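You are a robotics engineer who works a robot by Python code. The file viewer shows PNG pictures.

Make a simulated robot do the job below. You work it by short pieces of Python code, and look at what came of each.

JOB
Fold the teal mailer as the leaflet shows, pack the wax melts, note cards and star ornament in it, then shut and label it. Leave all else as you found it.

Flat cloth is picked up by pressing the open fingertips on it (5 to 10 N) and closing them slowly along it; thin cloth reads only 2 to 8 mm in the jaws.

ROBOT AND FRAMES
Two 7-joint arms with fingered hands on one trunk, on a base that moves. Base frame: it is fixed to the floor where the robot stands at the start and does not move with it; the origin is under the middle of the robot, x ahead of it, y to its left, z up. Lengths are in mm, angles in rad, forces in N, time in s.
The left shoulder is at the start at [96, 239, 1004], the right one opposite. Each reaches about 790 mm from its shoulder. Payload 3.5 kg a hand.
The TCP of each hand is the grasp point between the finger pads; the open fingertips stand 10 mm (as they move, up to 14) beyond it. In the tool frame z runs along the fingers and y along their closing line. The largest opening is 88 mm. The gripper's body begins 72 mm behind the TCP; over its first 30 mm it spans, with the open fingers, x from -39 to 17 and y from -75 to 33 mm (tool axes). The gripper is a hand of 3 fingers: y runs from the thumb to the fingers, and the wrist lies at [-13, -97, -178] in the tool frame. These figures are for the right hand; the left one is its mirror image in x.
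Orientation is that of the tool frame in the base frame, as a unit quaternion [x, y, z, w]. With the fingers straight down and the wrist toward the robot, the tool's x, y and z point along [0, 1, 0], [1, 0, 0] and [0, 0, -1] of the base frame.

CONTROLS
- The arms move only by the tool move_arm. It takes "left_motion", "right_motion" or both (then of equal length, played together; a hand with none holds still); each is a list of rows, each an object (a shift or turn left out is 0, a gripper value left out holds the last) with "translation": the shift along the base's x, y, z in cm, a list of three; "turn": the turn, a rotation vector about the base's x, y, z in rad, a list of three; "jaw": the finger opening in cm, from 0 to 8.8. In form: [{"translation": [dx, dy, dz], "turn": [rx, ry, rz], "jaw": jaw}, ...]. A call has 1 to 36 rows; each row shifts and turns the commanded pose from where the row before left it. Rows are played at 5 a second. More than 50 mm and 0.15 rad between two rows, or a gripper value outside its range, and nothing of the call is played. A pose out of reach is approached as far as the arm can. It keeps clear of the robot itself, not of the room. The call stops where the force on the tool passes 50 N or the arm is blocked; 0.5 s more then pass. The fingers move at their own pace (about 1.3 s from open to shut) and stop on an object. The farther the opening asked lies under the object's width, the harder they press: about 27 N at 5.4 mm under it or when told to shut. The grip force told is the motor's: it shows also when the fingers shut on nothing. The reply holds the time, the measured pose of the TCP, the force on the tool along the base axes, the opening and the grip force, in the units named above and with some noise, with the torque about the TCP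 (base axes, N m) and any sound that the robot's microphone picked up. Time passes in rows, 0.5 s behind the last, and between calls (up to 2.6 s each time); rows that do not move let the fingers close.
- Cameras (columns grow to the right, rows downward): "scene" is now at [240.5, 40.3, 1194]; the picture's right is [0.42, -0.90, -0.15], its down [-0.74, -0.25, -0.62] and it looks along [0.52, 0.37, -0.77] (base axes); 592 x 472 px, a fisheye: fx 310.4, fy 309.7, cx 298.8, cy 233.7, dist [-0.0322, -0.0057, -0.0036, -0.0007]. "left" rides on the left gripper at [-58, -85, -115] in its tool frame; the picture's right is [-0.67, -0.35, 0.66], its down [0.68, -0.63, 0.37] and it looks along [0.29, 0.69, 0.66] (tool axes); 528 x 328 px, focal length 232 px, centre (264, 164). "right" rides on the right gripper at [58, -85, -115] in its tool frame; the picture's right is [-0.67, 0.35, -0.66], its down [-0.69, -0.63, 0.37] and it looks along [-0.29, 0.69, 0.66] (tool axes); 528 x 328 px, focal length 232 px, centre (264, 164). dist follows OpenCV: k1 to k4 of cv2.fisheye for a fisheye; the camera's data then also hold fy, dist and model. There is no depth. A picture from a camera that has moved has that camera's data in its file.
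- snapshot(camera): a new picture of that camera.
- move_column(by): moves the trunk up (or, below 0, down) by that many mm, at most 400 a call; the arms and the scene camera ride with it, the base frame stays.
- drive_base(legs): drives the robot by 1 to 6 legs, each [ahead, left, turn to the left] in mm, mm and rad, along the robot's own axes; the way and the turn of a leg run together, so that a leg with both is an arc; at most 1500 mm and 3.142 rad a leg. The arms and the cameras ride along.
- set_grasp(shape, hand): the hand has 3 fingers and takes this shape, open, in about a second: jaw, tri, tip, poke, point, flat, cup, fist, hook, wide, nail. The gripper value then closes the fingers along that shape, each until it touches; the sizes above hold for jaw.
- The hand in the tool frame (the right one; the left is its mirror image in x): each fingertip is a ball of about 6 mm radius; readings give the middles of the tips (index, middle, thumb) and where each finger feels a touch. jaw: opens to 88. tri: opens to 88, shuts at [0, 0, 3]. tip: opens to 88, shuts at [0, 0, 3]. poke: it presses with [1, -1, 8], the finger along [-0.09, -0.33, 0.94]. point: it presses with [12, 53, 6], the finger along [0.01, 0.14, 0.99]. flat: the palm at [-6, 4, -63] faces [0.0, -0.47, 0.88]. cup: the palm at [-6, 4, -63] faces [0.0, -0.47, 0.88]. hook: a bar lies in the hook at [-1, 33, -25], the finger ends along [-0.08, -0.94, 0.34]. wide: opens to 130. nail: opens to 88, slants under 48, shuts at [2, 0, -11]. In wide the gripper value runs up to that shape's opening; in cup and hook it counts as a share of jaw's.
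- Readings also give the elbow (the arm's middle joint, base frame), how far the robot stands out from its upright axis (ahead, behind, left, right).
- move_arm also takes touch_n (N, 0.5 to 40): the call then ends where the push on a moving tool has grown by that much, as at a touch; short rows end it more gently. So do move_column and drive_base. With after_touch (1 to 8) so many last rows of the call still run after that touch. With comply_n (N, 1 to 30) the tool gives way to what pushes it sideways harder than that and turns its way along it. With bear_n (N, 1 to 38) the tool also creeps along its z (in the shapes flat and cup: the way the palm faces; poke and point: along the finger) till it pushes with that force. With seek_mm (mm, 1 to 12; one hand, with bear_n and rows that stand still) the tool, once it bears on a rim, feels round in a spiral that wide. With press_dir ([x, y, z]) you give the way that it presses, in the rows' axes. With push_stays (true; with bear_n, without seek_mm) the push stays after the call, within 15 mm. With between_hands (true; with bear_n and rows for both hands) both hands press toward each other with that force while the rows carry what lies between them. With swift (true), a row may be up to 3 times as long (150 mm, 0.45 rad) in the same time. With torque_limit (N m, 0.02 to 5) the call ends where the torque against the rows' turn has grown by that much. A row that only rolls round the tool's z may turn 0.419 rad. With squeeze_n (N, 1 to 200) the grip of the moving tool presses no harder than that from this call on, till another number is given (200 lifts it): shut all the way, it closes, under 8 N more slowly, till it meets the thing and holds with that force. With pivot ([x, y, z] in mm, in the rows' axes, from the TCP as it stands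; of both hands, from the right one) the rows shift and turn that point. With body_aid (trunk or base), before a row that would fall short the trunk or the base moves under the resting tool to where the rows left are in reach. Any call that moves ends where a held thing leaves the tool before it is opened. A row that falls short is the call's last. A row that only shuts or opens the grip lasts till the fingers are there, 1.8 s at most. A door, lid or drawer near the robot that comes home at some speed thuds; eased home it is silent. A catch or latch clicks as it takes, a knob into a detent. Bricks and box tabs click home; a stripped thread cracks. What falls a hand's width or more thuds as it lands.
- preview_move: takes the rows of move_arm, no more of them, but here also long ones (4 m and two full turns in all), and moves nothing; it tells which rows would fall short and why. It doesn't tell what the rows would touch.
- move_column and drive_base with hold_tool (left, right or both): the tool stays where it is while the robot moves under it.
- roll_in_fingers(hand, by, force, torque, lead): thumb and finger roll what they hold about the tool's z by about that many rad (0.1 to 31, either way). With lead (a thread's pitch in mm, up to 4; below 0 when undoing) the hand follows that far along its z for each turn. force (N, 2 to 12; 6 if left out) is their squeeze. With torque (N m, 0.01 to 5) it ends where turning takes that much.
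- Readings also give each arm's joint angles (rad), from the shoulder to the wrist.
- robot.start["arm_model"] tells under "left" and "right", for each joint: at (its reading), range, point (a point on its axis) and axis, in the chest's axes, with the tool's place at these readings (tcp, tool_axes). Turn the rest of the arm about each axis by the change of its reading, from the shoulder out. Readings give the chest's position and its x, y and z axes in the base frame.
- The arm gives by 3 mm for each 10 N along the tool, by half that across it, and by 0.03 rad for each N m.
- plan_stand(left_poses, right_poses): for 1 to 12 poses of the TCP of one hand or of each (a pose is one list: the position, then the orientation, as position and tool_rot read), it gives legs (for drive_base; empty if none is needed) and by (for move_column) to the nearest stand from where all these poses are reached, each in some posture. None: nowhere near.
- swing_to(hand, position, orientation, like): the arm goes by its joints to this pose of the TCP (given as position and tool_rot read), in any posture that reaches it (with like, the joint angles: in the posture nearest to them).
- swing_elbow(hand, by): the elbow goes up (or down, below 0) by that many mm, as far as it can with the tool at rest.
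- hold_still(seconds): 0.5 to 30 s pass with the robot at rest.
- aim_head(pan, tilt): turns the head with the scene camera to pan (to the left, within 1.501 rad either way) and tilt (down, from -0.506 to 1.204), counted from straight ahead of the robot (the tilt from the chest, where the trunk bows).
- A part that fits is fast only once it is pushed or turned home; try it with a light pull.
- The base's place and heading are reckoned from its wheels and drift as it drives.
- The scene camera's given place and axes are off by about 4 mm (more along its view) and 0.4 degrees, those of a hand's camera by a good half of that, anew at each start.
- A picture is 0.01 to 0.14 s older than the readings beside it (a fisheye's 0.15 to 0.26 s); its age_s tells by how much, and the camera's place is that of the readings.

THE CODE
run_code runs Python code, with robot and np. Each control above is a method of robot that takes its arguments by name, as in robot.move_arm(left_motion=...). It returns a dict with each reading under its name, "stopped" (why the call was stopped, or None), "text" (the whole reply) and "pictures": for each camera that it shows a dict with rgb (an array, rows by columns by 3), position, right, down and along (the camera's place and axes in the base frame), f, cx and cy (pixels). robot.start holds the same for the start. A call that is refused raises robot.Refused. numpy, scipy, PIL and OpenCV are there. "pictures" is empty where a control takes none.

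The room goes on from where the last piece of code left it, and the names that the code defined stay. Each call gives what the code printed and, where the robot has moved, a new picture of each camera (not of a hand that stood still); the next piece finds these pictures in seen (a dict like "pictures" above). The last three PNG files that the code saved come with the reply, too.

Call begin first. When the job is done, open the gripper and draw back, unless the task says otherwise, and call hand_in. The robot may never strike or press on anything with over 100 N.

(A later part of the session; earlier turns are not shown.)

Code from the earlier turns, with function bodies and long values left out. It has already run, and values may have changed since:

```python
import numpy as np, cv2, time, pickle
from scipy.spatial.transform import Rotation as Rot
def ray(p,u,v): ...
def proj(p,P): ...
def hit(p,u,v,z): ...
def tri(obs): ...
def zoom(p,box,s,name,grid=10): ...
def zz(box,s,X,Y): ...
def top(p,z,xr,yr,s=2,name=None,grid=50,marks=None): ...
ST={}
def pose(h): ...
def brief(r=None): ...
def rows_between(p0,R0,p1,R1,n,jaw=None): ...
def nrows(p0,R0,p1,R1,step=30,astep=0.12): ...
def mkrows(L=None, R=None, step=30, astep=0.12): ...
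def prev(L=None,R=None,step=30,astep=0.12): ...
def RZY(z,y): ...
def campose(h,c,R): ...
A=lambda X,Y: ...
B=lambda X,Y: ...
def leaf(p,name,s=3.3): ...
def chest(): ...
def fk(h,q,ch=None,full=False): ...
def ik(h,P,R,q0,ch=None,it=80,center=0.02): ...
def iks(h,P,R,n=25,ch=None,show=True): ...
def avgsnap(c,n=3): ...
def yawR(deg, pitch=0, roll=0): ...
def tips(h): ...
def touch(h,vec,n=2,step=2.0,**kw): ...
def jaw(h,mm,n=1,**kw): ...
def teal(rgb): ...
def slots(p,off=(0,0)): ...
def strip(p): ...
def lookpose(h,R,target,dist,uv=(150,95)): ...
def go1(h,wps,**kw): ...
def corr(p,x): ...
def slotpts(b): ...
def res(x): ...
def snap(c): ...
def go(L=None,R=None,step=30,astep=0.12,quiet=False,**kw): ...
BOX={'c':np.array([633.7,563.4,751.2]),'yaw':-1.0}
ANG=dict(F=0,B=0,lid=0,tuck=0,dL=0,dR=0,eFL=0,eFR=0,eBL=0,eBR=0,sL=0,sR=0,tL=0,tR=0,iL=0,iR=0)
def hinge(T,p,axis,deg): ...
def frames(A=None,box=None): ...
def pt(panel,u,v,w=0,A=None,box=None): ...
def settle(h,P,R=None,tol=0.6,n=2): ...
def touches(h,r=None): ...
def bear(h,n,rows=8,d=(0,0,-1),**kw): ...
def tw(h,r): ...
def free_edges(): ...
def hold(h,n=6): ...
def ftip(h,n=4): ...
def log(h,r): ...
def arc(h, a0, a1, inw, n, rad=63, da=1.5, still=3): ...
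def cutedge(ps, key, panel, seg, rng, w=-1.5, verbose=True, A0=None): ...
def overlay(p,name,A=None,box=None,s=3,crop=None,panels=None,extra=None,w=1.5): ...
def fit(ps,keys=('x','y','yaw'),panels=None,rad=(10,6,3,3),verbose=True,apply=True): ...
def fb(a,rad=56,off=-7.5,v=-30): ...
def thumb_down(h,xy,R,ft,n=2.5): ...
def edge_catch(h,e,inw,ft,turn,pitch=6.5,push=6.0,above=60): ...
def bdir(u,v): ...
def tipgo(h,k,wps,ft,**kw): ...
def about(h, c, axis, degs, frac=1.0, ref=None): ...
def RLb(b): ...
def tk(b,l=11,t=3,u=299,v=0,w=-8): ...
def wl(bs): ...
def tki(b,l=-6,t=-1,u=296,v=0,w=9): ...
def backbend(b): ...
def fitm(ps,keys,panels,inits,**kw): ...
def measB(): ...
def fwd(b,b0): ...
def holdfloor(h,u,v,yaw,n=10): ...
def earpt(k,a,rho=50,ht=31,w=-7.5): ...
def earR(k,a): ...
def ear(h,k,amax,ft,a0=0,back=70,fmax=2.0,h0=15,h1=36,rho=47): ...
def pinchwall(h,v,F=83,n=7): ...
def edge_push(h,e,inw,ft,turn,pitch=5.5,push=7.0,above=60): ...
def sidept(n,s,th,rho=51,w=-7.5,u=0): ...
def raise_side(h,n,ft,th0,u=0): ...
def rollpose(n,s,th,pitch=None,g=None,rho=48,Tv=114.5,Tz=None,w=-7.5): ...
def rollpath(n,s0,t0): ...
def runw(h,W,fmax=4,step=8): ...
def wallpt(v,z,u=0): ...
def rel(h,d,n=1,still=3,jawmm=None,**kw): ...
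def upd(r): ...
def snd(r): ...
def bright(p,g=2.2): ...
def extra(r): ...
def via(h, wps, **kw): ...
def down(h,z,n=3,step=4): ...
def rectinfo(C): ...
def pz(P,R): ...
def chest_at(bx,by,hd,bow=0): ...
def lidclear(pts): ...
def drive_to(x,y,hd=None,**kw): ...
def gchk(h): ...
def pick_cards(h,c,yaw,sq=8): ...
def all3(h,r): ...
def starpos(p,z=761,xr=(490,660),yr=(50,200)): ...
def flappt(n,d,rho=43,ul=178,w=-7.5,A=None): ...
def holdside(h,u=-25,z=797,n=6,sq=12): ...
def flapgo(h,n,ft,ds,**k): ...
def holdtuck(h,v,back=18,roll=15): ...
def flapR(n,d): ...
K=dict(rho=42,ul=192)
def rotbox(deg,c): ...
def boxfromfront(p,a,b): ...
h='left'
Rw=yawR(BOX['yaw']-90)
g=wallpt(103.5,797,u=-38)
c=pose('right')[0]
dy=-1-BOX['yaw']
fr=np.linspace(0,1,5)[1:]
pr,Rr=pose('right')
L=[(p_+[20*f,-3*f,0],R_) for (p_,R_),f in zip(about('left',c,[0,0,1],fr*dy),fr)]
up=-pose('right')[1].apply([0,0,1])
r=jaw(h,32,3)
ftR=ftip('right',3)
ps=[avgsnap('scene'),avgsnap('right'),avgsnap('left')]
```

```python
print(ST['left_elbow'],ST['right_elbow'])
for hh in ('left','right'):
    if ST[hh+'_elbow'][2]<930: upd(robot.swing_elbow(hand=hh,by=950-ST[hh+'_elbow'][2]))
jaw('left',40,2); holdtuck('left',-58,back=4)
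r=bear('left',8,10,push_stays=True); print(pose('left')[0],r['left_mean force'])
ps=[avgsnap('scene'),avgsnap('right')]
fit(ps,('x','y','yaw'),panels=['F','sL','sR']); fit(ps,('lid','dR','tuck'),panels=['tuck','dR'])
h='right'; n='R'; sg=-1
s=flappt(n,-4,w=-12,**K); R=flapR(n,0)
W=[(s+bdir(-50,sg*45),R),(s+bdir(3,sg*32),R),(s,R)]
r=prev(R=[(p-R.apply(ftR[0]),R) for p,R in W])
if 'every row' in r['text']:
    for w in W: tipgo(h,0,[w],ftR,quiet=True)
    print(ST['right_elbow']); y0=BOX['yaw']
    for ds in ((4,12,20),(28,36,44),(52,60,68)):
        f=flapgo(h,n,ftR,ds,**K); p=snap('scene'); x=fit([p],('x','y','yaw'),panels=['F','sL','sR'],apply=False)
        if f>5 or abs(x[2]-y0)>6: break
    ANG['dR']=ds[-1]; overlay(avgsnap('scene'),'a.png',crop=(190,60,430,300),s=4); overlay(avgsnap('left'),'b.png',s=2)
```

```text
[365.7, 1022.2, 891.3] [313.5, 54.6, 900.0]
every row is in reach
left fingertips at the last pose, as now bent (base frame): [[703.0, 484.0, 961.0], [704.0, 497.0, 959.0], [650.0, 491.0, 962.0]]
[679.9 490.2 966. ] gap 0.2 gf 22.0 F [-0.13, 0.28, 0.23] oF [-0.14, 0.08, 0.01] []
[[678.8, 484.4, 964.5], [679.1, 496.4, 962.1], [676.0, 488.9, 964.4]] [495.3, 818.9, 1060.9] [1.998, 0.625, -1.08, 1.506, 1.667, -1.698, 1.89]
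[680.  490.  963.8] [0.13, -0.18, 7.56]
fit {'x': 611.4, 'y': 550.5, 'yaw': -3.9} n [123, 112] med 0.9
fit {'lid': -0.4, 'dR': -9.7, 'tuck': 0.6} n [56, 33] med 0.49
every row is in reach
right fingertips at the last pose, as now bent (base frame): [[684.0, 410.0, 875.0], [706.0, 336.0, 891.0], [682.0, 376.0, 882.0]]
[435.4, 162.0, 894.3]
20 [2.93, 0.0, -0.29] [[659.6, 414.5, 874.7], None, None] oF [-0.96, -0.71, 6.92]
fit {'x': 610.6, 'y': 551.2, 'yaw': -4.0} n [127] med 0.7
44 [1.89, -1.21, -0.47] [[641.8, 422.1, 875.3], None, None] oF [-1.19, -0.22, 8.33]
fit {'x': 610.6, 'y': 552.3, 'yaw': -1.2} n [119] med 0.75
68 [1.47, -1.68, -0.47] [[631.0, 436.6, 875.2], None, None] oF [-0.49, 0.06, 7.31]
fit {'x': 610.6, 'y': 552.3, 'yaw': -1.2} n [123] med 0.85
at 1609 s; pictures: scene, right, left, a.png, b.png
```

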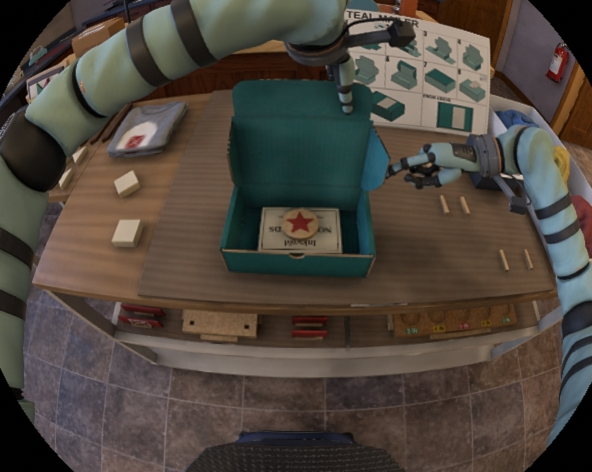

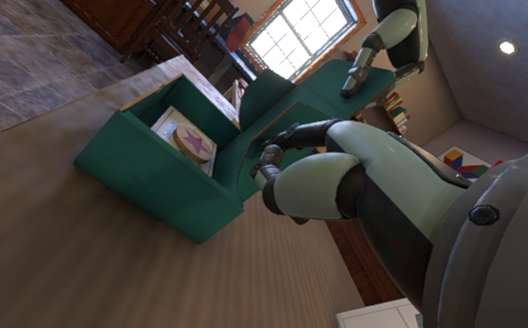

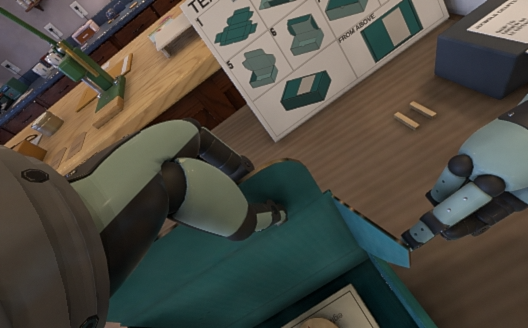

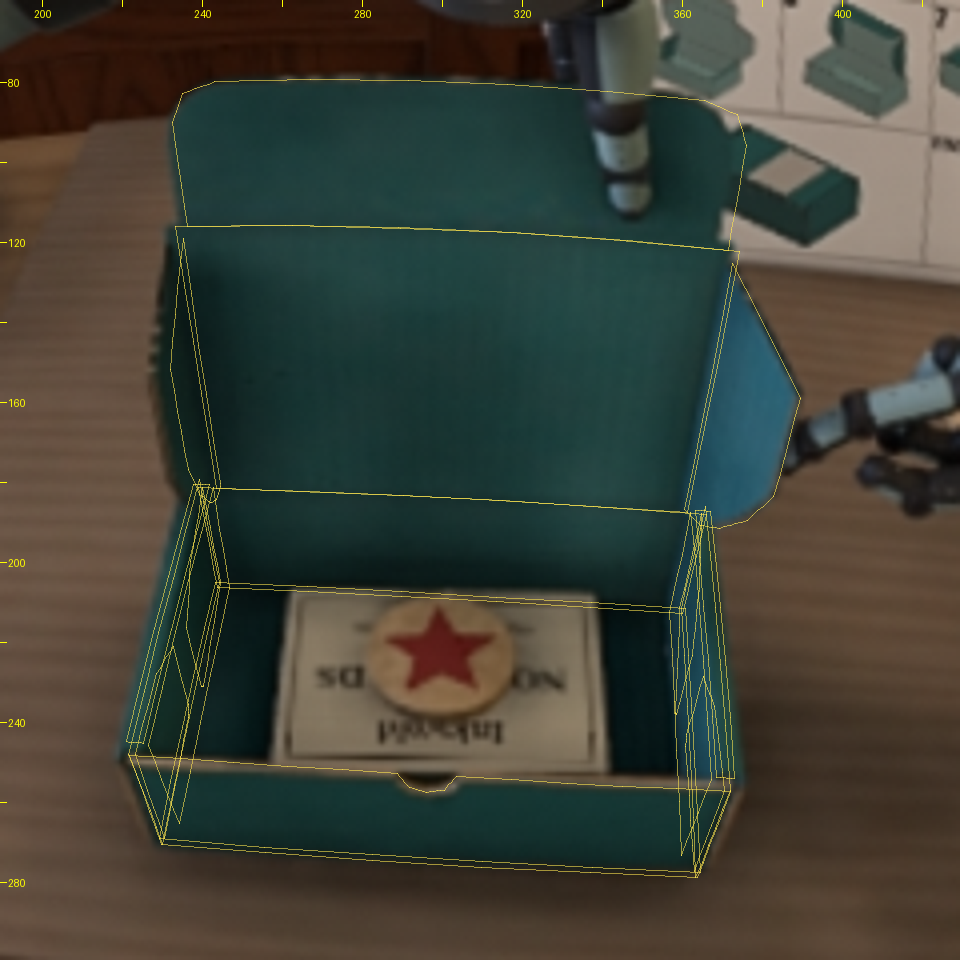

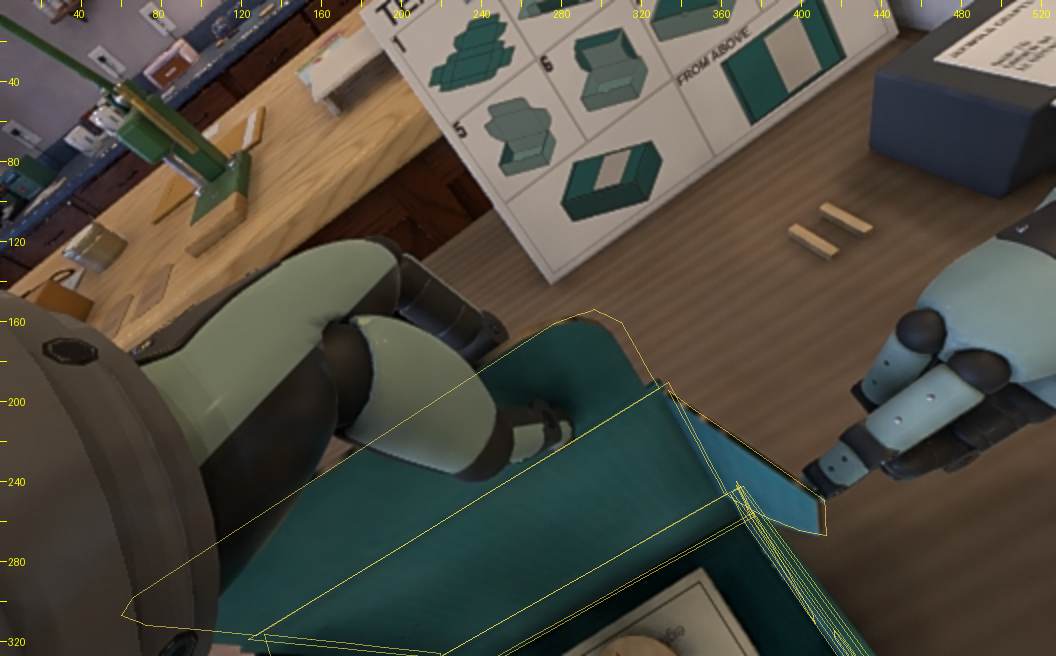

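```python
BOX['yaw']=-2.8; BOX['c'][:2]=[611,551.5]
for ds in ((76,84,92),(100,108,116),(124,131,138)):
    f=flapgo(h,n,ftR,ds,**K)
    if f>5: break
ANG['dR']=ds[-1]; overlay(avgsnap('left'),'b.png',s=2)
flapgo(h,n,ftR,(122,106,90,75,65),**K)
p,R=pose('right'); via('right',[(p+bdir(-25,-55)+[0,0,10],R)],step=10)
r=rel('left',[0,0,2.5],n=2,still=1); r=jaw('left',40,3); up=-pose('left')[1].apply([0,0,1]); r=rel('left',up*75,n=5,still=1)
via('left',[(np.array([590,620,1035.]),yawR(-20)),(np.array([520,700,980.]),yawR(-30))])
upd(robot.hold_still(seconds=1))
ANG['dR']=92; ANG['dL']=88; ps=[avgsnap('scene'),avgsnap('right'),avgsnap('left')]
fit(ps,('x','y','yaw'),panels=['F','sL','sR']); fit(ps,('B','lid','tuck'),panels=['tuck','lid']); fit(ps,('dL','dR'),panels=['dL','dR'])
overlay(ps[0],'a.png',crop=(190,60,430,300),s=4); overlay(ps[2],'c.png',s=2)
```

```text
92 [-0.14, -1.75, 0.27] [[628.5, 454.7, 876.0], None, None] oF [0.09, -0.9, 8.76]
116 [-0.23, -2.04, -0.84] [[639.5, 470.3, 876.1], None, None] oF [-0.02, 0.19, 8.62]
138 [-1.14, -1.93, 0.27] [[645.5, 485.1, 876.1], None, None] oF [0.89, 0.16, 7.98]
65 [-0.1, -0.37, -0.08] None oF [0.26, -0.36, 8.01]
[680.1 489.6 963.8] gap 0.2 gf 22.2 F None oF None []
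[ 682.8  510.1 1034.7] gap 39.6 gf 0.1 F None oF None []
fit {'x': 613.3, 'y': 549.9, 'yaw': -2.9} n [121, 92, 116] med 0.45
fit {'B': 88.8, 'lid': -0.0, 'tuck': 3.5} n [47, 45, 36] med 0.5
fit {'dL': 89.7, 'dR': 94.9} n [38, 13, 36] med 0.75
at 1627 s; pictures: scene, right, left, b.png, a.png, c.png
```

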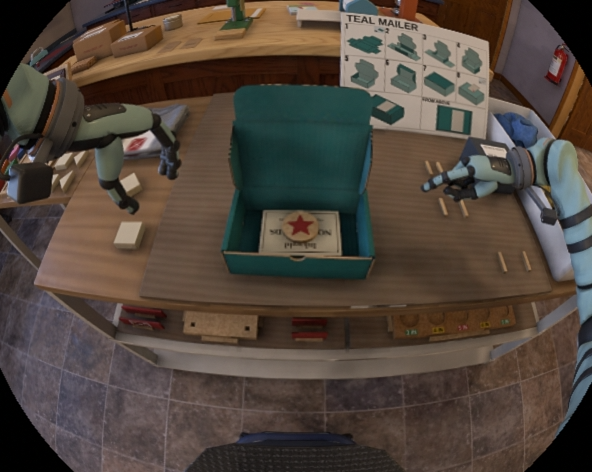

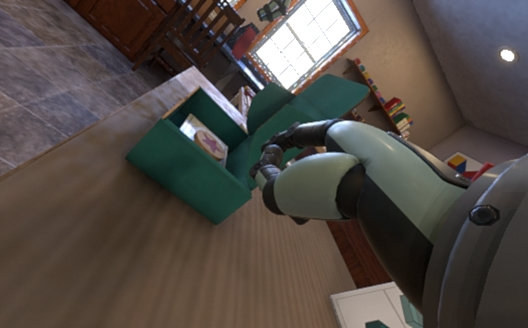

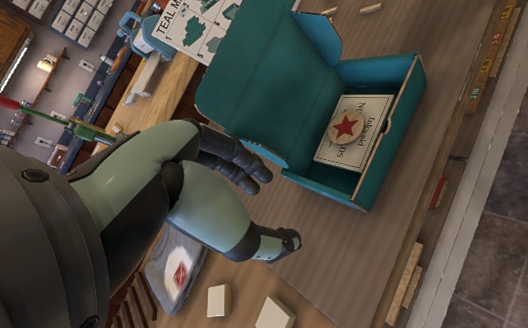

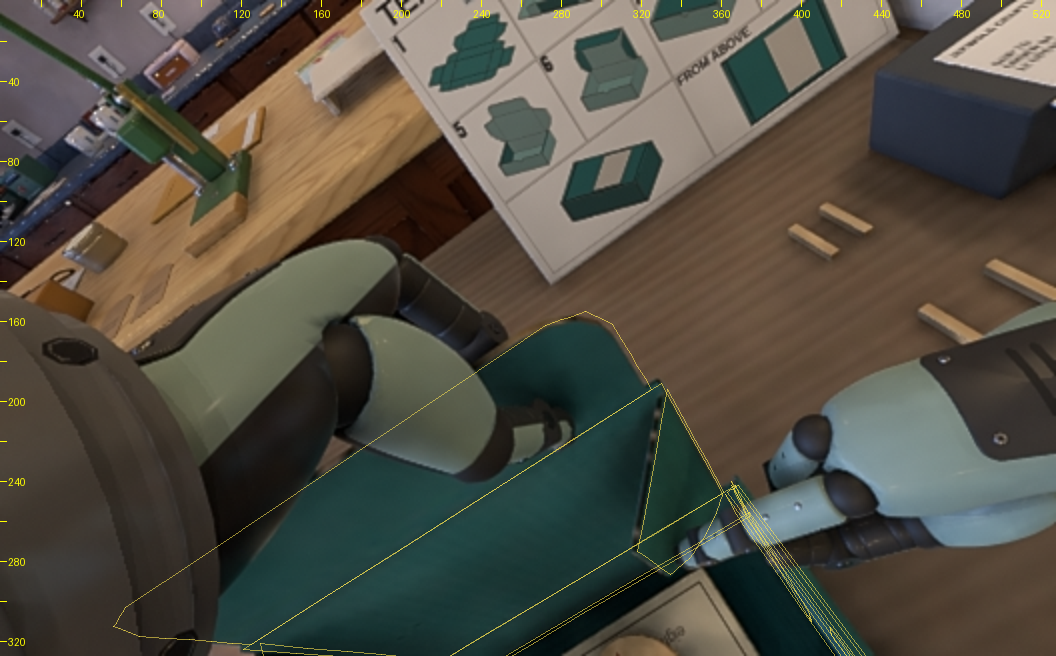

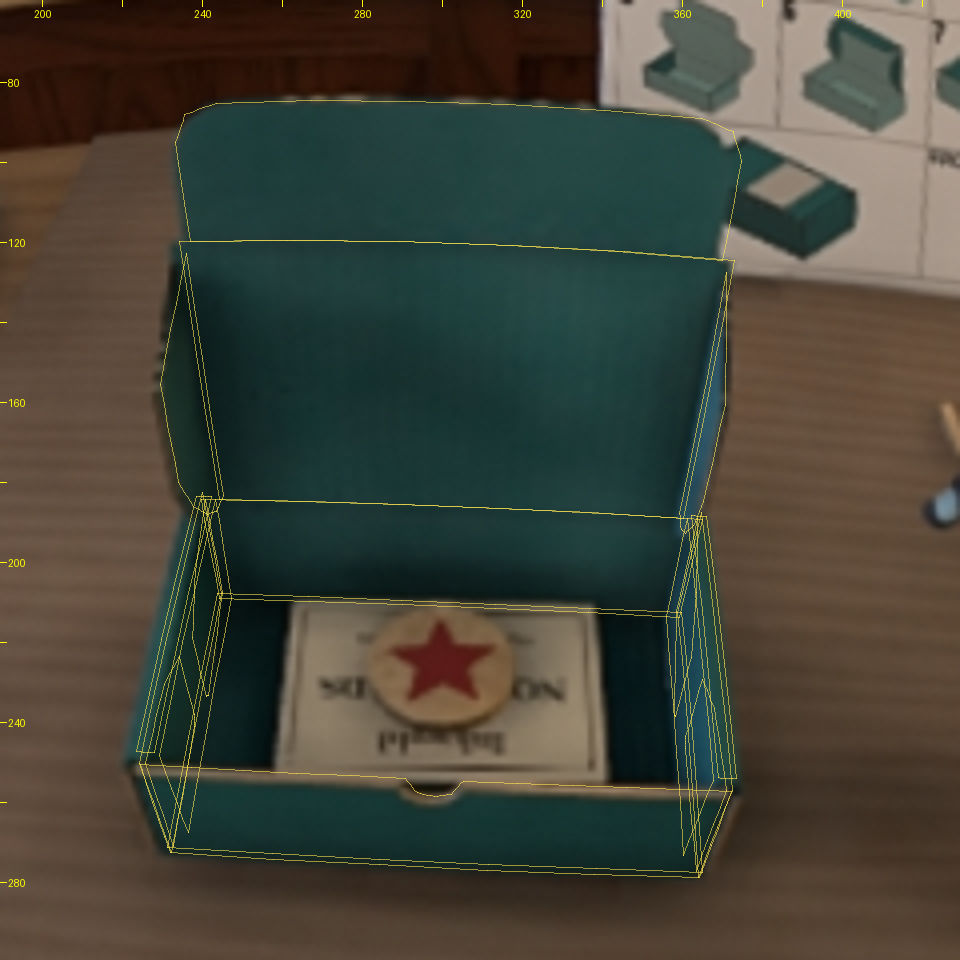

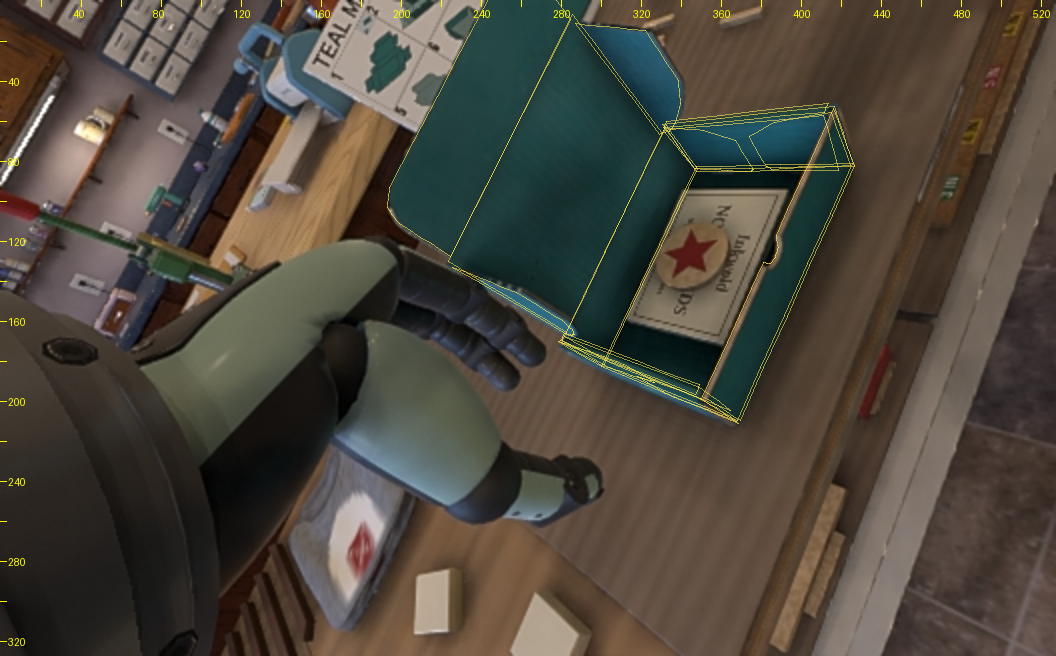

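```python
def tuckpose(al,th,pitch,v=-8,a=45):
    P=pt('tuck',257+a,v,0,A={'lid':90+al-ANG['B'],'tuck':th}); R=yawR(BOX['yaw'],pitch)
    return P-R.apply([0,0,2.5]),R
TP=[(-1,3.5,2),(1,8,18),(-1,16,28),(-3,26,38),(-4,38,48),(-4,50,57),(-3,62,66),(-2,74,74),(-1,86,80),(-1,96,84),(-1,104,86)]
W=[tuckpose(*t) for t in TP]
for w,t in zip(W,TP): print(t,w[0].round(1))
via('left',[(np.array([560,760,900.]),yawR(-75,10))]); upd(robot.set_grasp(shape='point',hand='left'))
via('left',[(np.array([640,770,850.]),yawR(-88,25))]); print(ST['left_elbow'])
via('right',[(np.array([560,340,930.]),yawR(60,5))]); upd(robot.set_grasp(shape='jaw',hand='right')); jaw('right',40,3)
A0=[(np.array([580,420,1030.]),yawR(25)),(W[0][0]+[-40,0,55],W[0][1]),(W[0][0]+[0,0,45],W[0][1])]
r=prev(R=A0+W); print(ST['right_elbow'],ST['right_joint angles'])
q=np.array(ST['right_joint angles'])
for w in A0+W:
    s=ik('right',w[0],w[1],q); q=s[0]; print(q.round(2),'%.1f %.2f'%(s[1],s[3]),s[4].round())
```

```text
(-1, 3.5, 2) [680.3 538.6 988.9]
(1, 8, 18) [670.  539.1 988.3]
(-1, 16, 28) [669.5 539.1 987.1]
(-3, 26, 38) [667.7 539.2 984.7]
(-4, 38, 48) [662.  539.5 980.2]
(-4, 50, 57) [654.6 539.9 973.8]
(-3, 62, 66) [646.  540.3 965.5]
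(-2, 74, 74) [639.4 540.6 956. ]
(-1, 86, 80) [635.1 540.8 945.8]
(-1, 96, 84) [635.1 540.8 937.8]
(-1, 104, 86) [636.  540.8 931.5]
[381.8, 1011.9, 897.6]
every row is in reach
right fingertips at the last pose, as now bent (base frame): [[641.0, 545.0, 956.0], [640.0, 530.0, 956.0], [637.0, 540.0, 904.0]]
[323.2, 43.3, 993.9] [1.063, 1.468, -0.262, 2.079, 2.267, -1.435, 0.258]
[ 2.03  1.32 -0.99  2.02  2.14 -1.72  1.33] 0.0 0.50 [ 396.  118. 1108.]
[ 2.35  0.83 -1.32  1.62  2.04 -1.93  1.98] 0.0 0.62 [ 453.  262. 1162.]
[ 2.25  0.76 -1.25  1.48  1.94 -1.93  1.87] 0.0 0.71 [ 469.  275. 1136.]
[ 2.17  0.77 -1.27  1.57  1.85 -1.88  1.92] 0.0 0.79 [ 477.  266. 1113.]
[ 2.12  0.81 -1.26  1.84  1.57 -1.94  2.15] 0.0 0.68 [ 478.  251. 1102.]
[ 2.01  0.79 -1.19  1.95  1.39 -2.09  2.25] 0.0 0.57 [ 486.  249. 1070.]
[ 1.64  0.59 -0.85  2.03  1.03 -2.36  2.1 ] 0.0 0.49 [494. 272. 953.]
[ 1.23  0.18 -0.54  2.08  0.2  -2.05  1.37] 0.0 0.43 [438. 347. 813.]
[ 1.08  0.1  -0.55  2.12 -0.17 -1.74  1.19] 0.0 0.40 [401. 355. 773.]
[ 0.97  0.12 -0.62  2.13 -0.44 -1.52  1.2 ] 0.0 0.39 [377. 341. 751.]
[ 0.88  0.16 -0.68  2.1  -0.7  -1.35  1.28] 0.0 0.41 [358. 326. 736.]
[ 0.83  0.18 -0.71  2.06 -0.9  -1.25  1.4 ] 0.0 0.45 [345. 315. 728.]
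[ 0.81  0.2  -0.74  2.02 -1.04 -1.21  1.51] 0.0 0.50 [340. 308. 725.]
[ 0.8   0.22 -0.75  1.98 -1.11 -1.2   1.59] 0.0 0.53 [338. 303. 725.]
at 1637 s; pictures: scene, right, left
```

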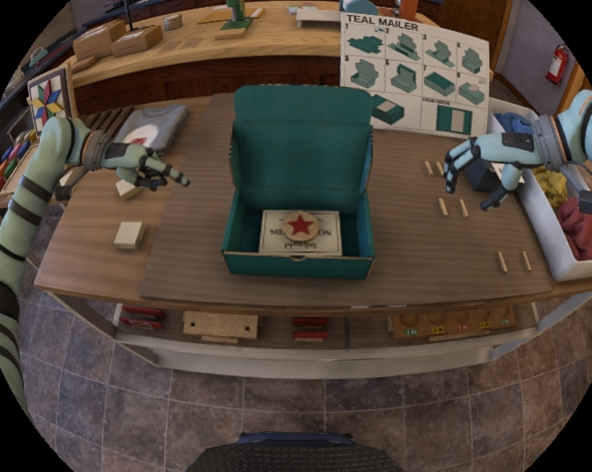

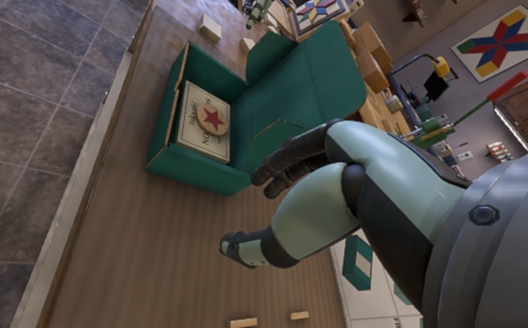

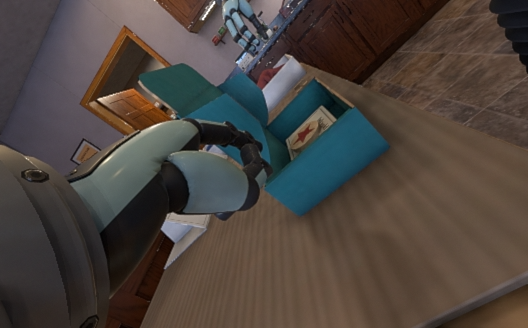

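```python
h='right'
r=via(h,A0); assert not r['bad'] and ST['right_finger_gap']>30; settle(h,*A0[-1],n=1)
r=down(h,W[0][0][2]-1,n=2,step=5); assert not r['stopped']
r=jaw(h,0,2,squeeze_n=22); gchk(h)
def step(h,w,fmax=18):
    r=go1(h,[w[:2]],step=5,astep=0.06,quiet=True); r=upd(robot.hold_still(seconds=0.5))
    print(pose(h)[0],'gap',r[h+'_finger_gap'],'F',r[h+'_mean force'],'M',r[h+'_moment'],r.get(h+'_touch'),'elb',r[h+'_elbow']); return np.linalg.norm(r[h+'_mean force'])<fmax and r.get(h+'_touch') is not None
for w in W[1:4]:
    if not step(h,w): break
ANG.update(tuck=26,lid=-2); ps=[avgsnap('left'),avgsnap('scene')]
fit(ps,('B','lid','tuck'),panels=['tuck','lid','dL','dR']); overlay(ps[0],'a.png',crop=(110,30,420,240),s=3.5); overlay(ps[1],'b.png',crop=(190,60,430,300),s=4)
```

```text
[680.9 536.6 986.5] gap 0.1 gf 21.9 F [-0.38, 0.1, -0.2] [[5.2, 0.6, 2.5], [-11.1, 1.5, 2.8], [-0.8, -2.2, 1.6]] elb [477.9, 262.5, 1095.9] [ 2.11  0.77 -1.16  1.59  1.83 -1.98  1.94]
[669.3 540.8 988.1] gap 0.1 F [-0.07, 0.13, -1.05] M [-0.02, 0.03, 0.04] [[4.9, 1.1, 2.1], [-8.8, 0.5, 3.1], [0.6, -1.8, 3.1]] elb [477.7, 252.8, 1099.5]
[670.6 538.2 988.2] gap 0.1 F [-0.01, 0.46, -0.89] M [0.0, 0.09, -0.01] [[5.0, 2.2, 2.6], [-7.8, 0.7, 3.4], [0.2, -2.0, 3.2]] elb [477.2, 246.6, 1090.3]
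[668.6 539.6 985.5] gap 0.1 F [-0.16, 0.3, -0.61] M [0.01, 0.16, 0.03] [[4.0, 2.4, 1.9], [-9.6, 1.7, 3.1], [0.1, -1.9, 3.4]] elb [478.0, 247.6, 1078.7]
fit {'B': 83.8, 'lid': 9.6, 'tuck': 9.8} n [42, 31] med 0.97
at 1653 s; pictures: scene, right, a.png, b.png
```

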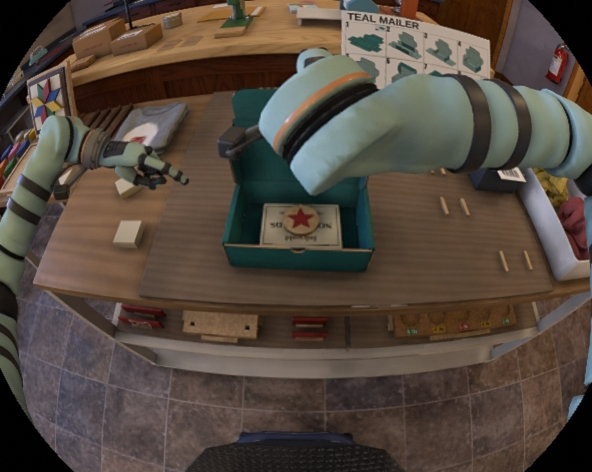

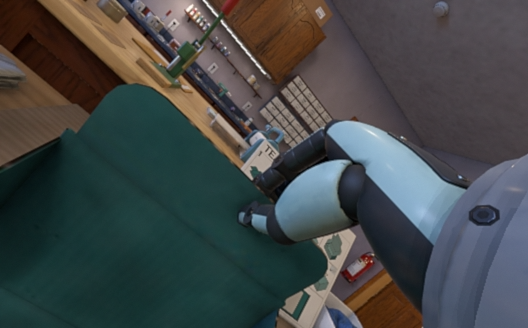

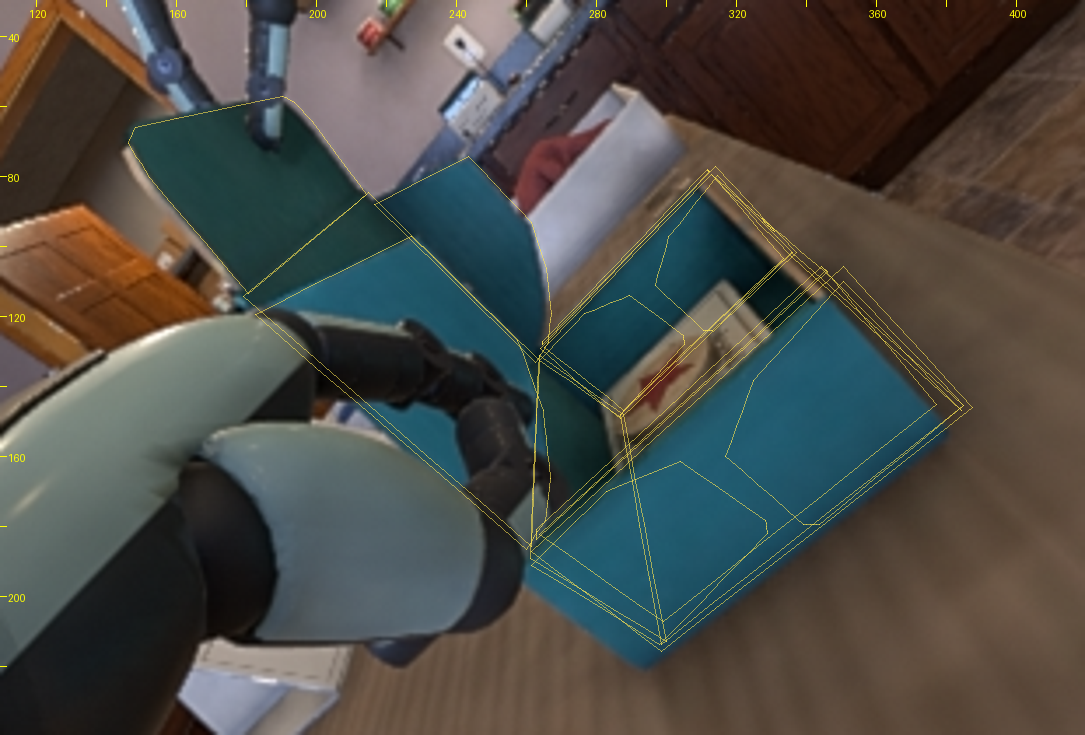

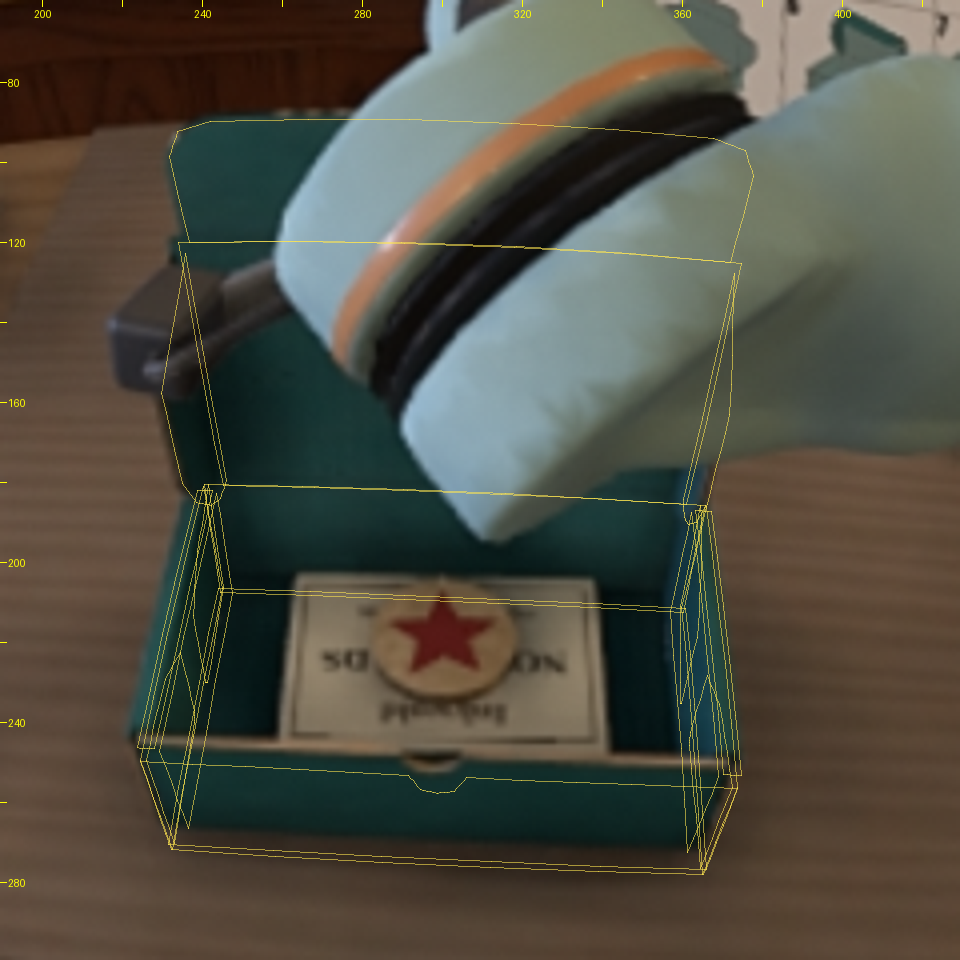

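```python
BOX['c'][0]+=9
for i in range(2): fit(ps,('x','y','yaw'),panels=['F','sL','sR'])
fit(ps,('B','lid','tuck'),panels=['tuck','lid','dL','dR'])
ANG['B']=89
for t in [(-3,30,38),(-4,40,42),(-4,50,52)]:
    if not step(h,tuckpose(*t,v=-10)): break
ANG.update(tuck=45,lid=-2); ps=[avgsnap('left'),avgsnap('scene')]
fit(ps,('x','y','yaw'),panels=['F','sL','sR'])
fit(ps,('B','lid','tuck'),panels=['tuck','lid','dL','dR']); overlay(ps[0],'a.png',crop=(110,30,420,240),s=3.5); overlay(ps[1],'b.png',crop=(190,60,430,300),s=4)
```

```text
fit {'x': 623.4, 'y': 553.2, 'yaw': -2.2} n [112, 131] med 0.73
fit {'x': 623.4, 'y': 553.2, 'yaw': -2.2} n [112, 131] med 0.74
fit {'B': 91.0, 'lid': 4.2, 'tuck': 6.2} n [41, 18] med 0.64
[672.  540.6 985.3] gap 0.1 F [-1.36, -2.09, 5.63] M [-0.03, 0.14, 0.02] [[4.2, 2.1, 1.6], [-10.2, 2.5, 3.2], [-0.7, -2.3, 3.9]] elb [481.0, 248.4, 1077.4]
[670.5 540.8 983. ] gap 0.1 F [-2.25, -3.61, 12.91] M [-0.01, 0.07, 0.08] [[3.9, 2.7, 1.8], [-10.6, 1.9, 2.6], [-1.6, -0.5, 2.9]] elb [480.9, 247.5, 1068.2]
[664.5 540.1 974.3] gap 0.5 F [-2.05, -5.95, 15.71] M [0.03, -0.08, -0.05] [[5.6, 4.6, 3.5], [-5.6, 3.6, 4.2], [0.2, 2.0, 0.8]] elb [489.2, 253.1, 1052.8]
fit {'x': 626.5, 'y': 553.3, 'yaw': -1.1} n [112, 84] med 0.55
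fit {'B': 82.2, 'lid': 13.6, 'tuck': 24.3} n [38, 59] med 0.98
at 1657 s; pictures: scene, right, a.png, b.png
```

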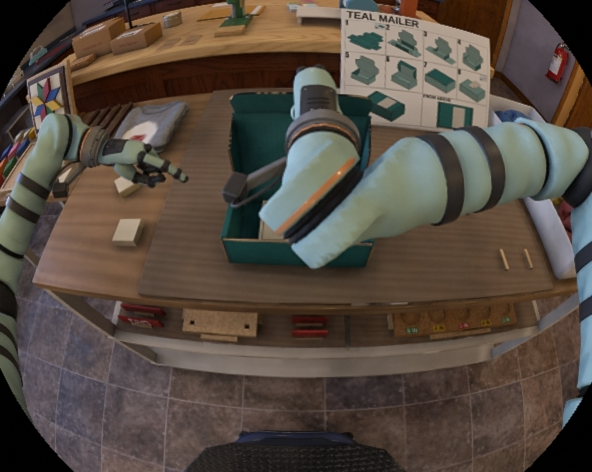

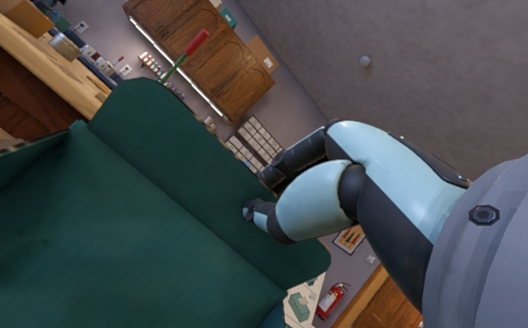

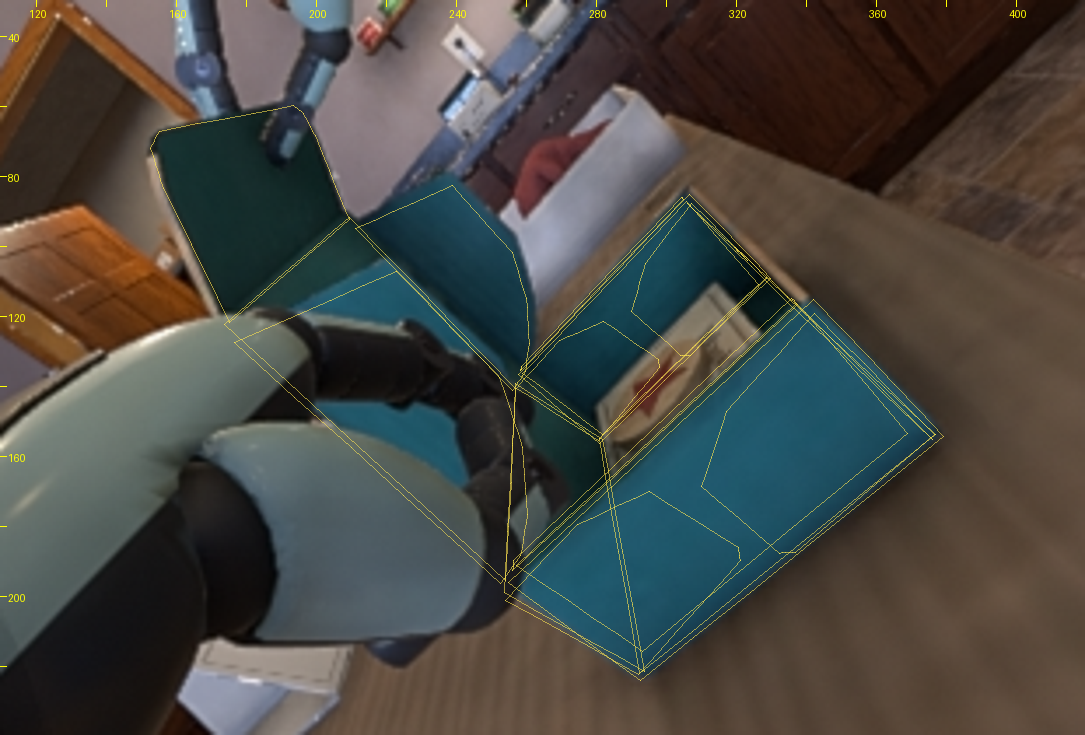

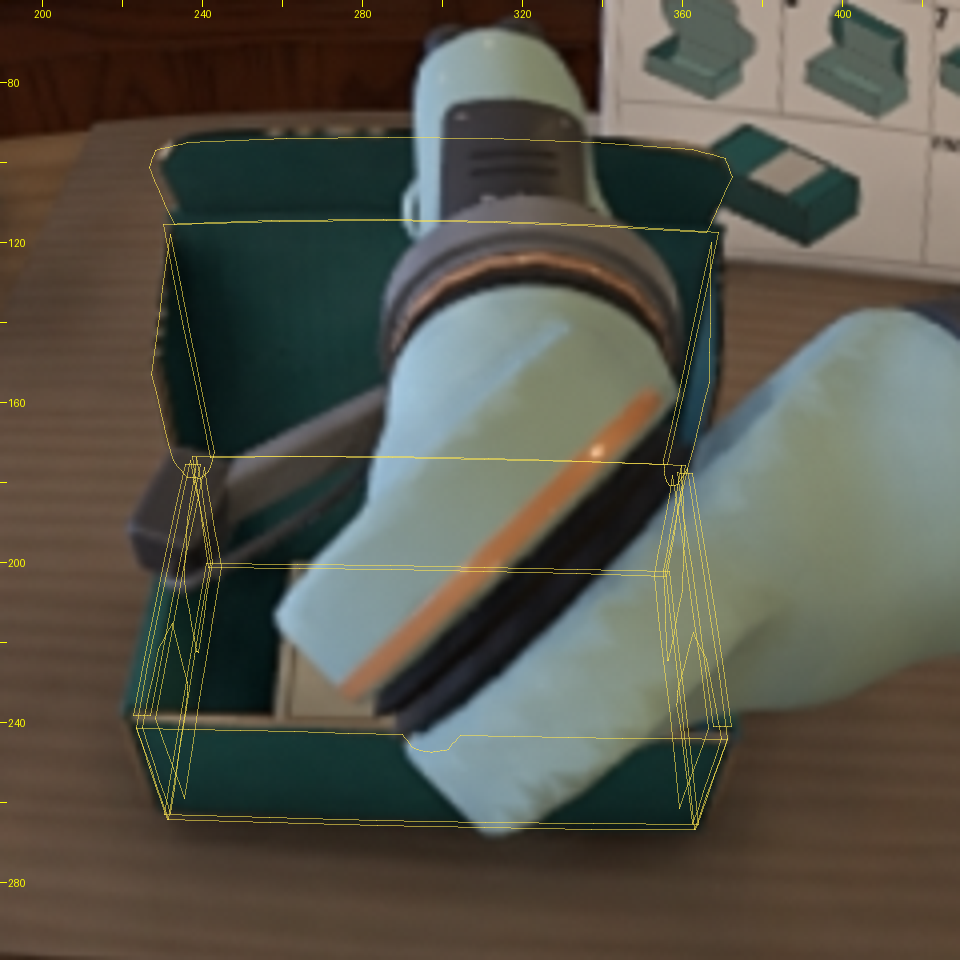

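```python
BOX['c'][:2]=[625,553]; BOX['yaw']=-1.8; ANG['B']=88
for t,v in [((-3,52,60),-16),((-2,60,66),-16),((-2,68,70),-16)]:
    if not step(h,tuckpose(*t,v=v),fmax=20): break
ANG.update(tuck=60,lid=0); ps=[avgsnap('left'),avgsnap('scene')]
fit(ps,('x','y','yaw'),panels=['F','sL','sR'])
fit(ps,('B','lid','tuck'),panels=['tuck','lid','dL','dR']); overlay(ps[0],'a.png',crop=(110,30,420,240),s=3.5); overlay(ps[1],'b.png',crop=(190,60,430,300),s=4)
```

```text
[661.9 539.5 971.9] gap 0.5 F [-2.09, 1.33, 11.46] M [-0.03, -0.06, -0.02] [[4.8, 5.2, 3.4], [-4.2, 3.3, 4.0], [0.1, 1.7, 0.6]] elb [489.8, 249.9, 1038.3]
[658.3 534.7 965.2] gap 0.2 F [-2.42, 3.42, 11.29] M [0.01, -0.13, 0.01] [[5.0, 5.1, 2.8], [-3.8, 4.7, 4.8], [0.9, 1.4, 1.5]] elb [492.4, 250.5, 1008.8]
[652.8 534.8 959.4] gap 0.1 F [-1.71, -1.13, 9.25] M [0.03, -0.11, -0.03] [[5.7, 4.7, 2.4], [-4.4, 4.6, 3.5], [0.0, 2.4, 0.8]] elb [490.6, 250.3, 990.0]
fit {'x': 630.0, 'y': 549.7, 'yaw': -0.8} n [112, 69] med 0.51
fit {'B': 96.3, 'lid': -7.5, 'tuck': 62.5} n [29, 53] med 0.92
at 1661 s; pictures: scene, right, a.png, b.png
```

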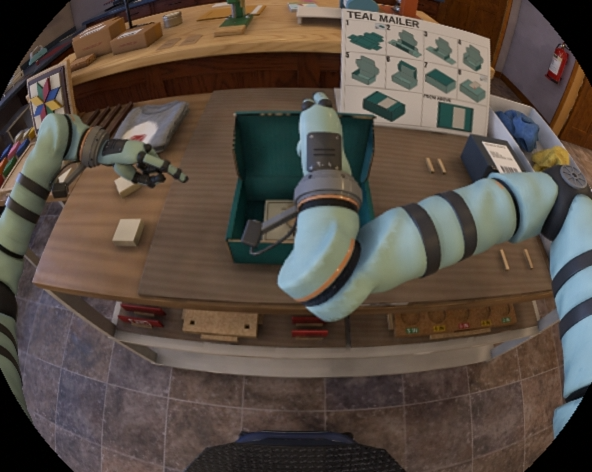

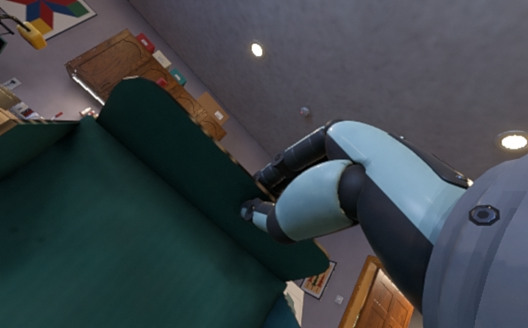

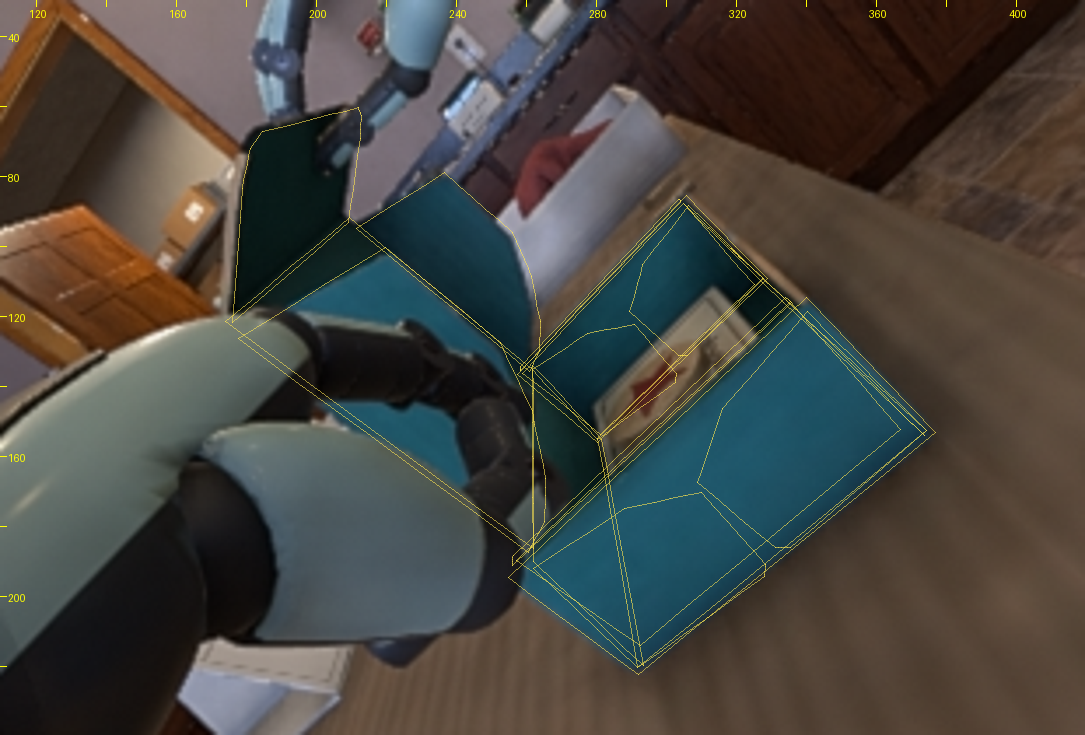

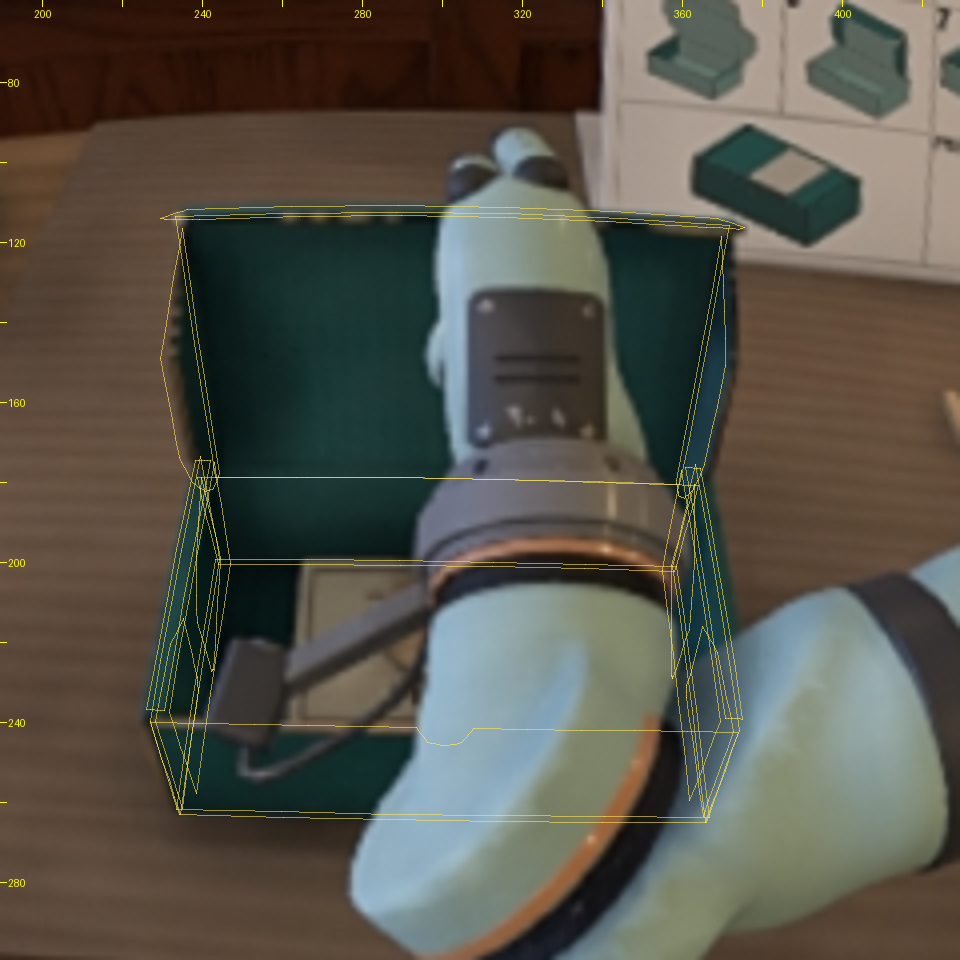

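```python
BOX['c'][:2]=[628,550]; BOX['yaw']=-1.2; ANG['B']=89
for t in [(0,76,76),(1,86,81),(1,96,85),(1,106,88)]:
    if not step(h,tuckpose(*t,v=-15,a=44),fmax=15): break
ANG.update(tuck=102,lid=2); ps=[avgsnap('left'),avgsnap('scene')]
fit(ps,('x','y','yaw'),panels=['F','sL','sR'])
fit(ps,('lid','tuck'),panels=['tuck','lid','dL','dR']); overlay(ps[0],'a.png',crop=(110,30,420,240),s=3.5); overlay(ps[1],'b.png',crop=(190,60,430,300),s=4)
```

```text
[650.4 534.2 953.9] gap 0.2 F [-1.6, -0.47, 8.12] M [0.04, -0.14, -0.03] [[4.8, 4.5, 2.6], [-3.7, 3.5, 4.8], [0.3, 0.8, 1.1]] elb [487.2, 250.7, 969.6]
[646.4 535.5 943.5] gap 0.2 F [-1.83, -1.75, 7.57] M [0.11, -0.15, -0.03] [[5.5, 4.6, 4.0], [-4.4, 4.1, 5.7], [0.5, -0.5, 1.2]] elb [488.0, 248.8, 945.0]
[646.3 537.8 934.2] gap 0.2 F [-1.19, 1.42, 7.6] M [-0.05, -0.13, 0.04] [[3.0, 4.1, 4.8], [-7.9, 4.3, 5.8], [-1.6, 0.4, 0.6]] elb [483.0, 248.2, 931.0]
[648.4 533.1 931.5] gap 0.2 F [-1.91, 1.06, 8.18] M [0.01, -0.19, 0.05] [[4.8, 4.2, 4.6], [-6.4, 3.8, 6.9], [-1.0, -0.1, -0.3]] elb [479.1, 249.3, 921.3]
fit {'x': 634.0, 'y': 544.9, 'yaw': 0.0} n [109, 72] med 0.55
fit {'lid': 4.7, 'tuck': 158.6} n [12, 94] med 0.49
at 1666 s; pictures: scene, right, a.png, b.png
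```

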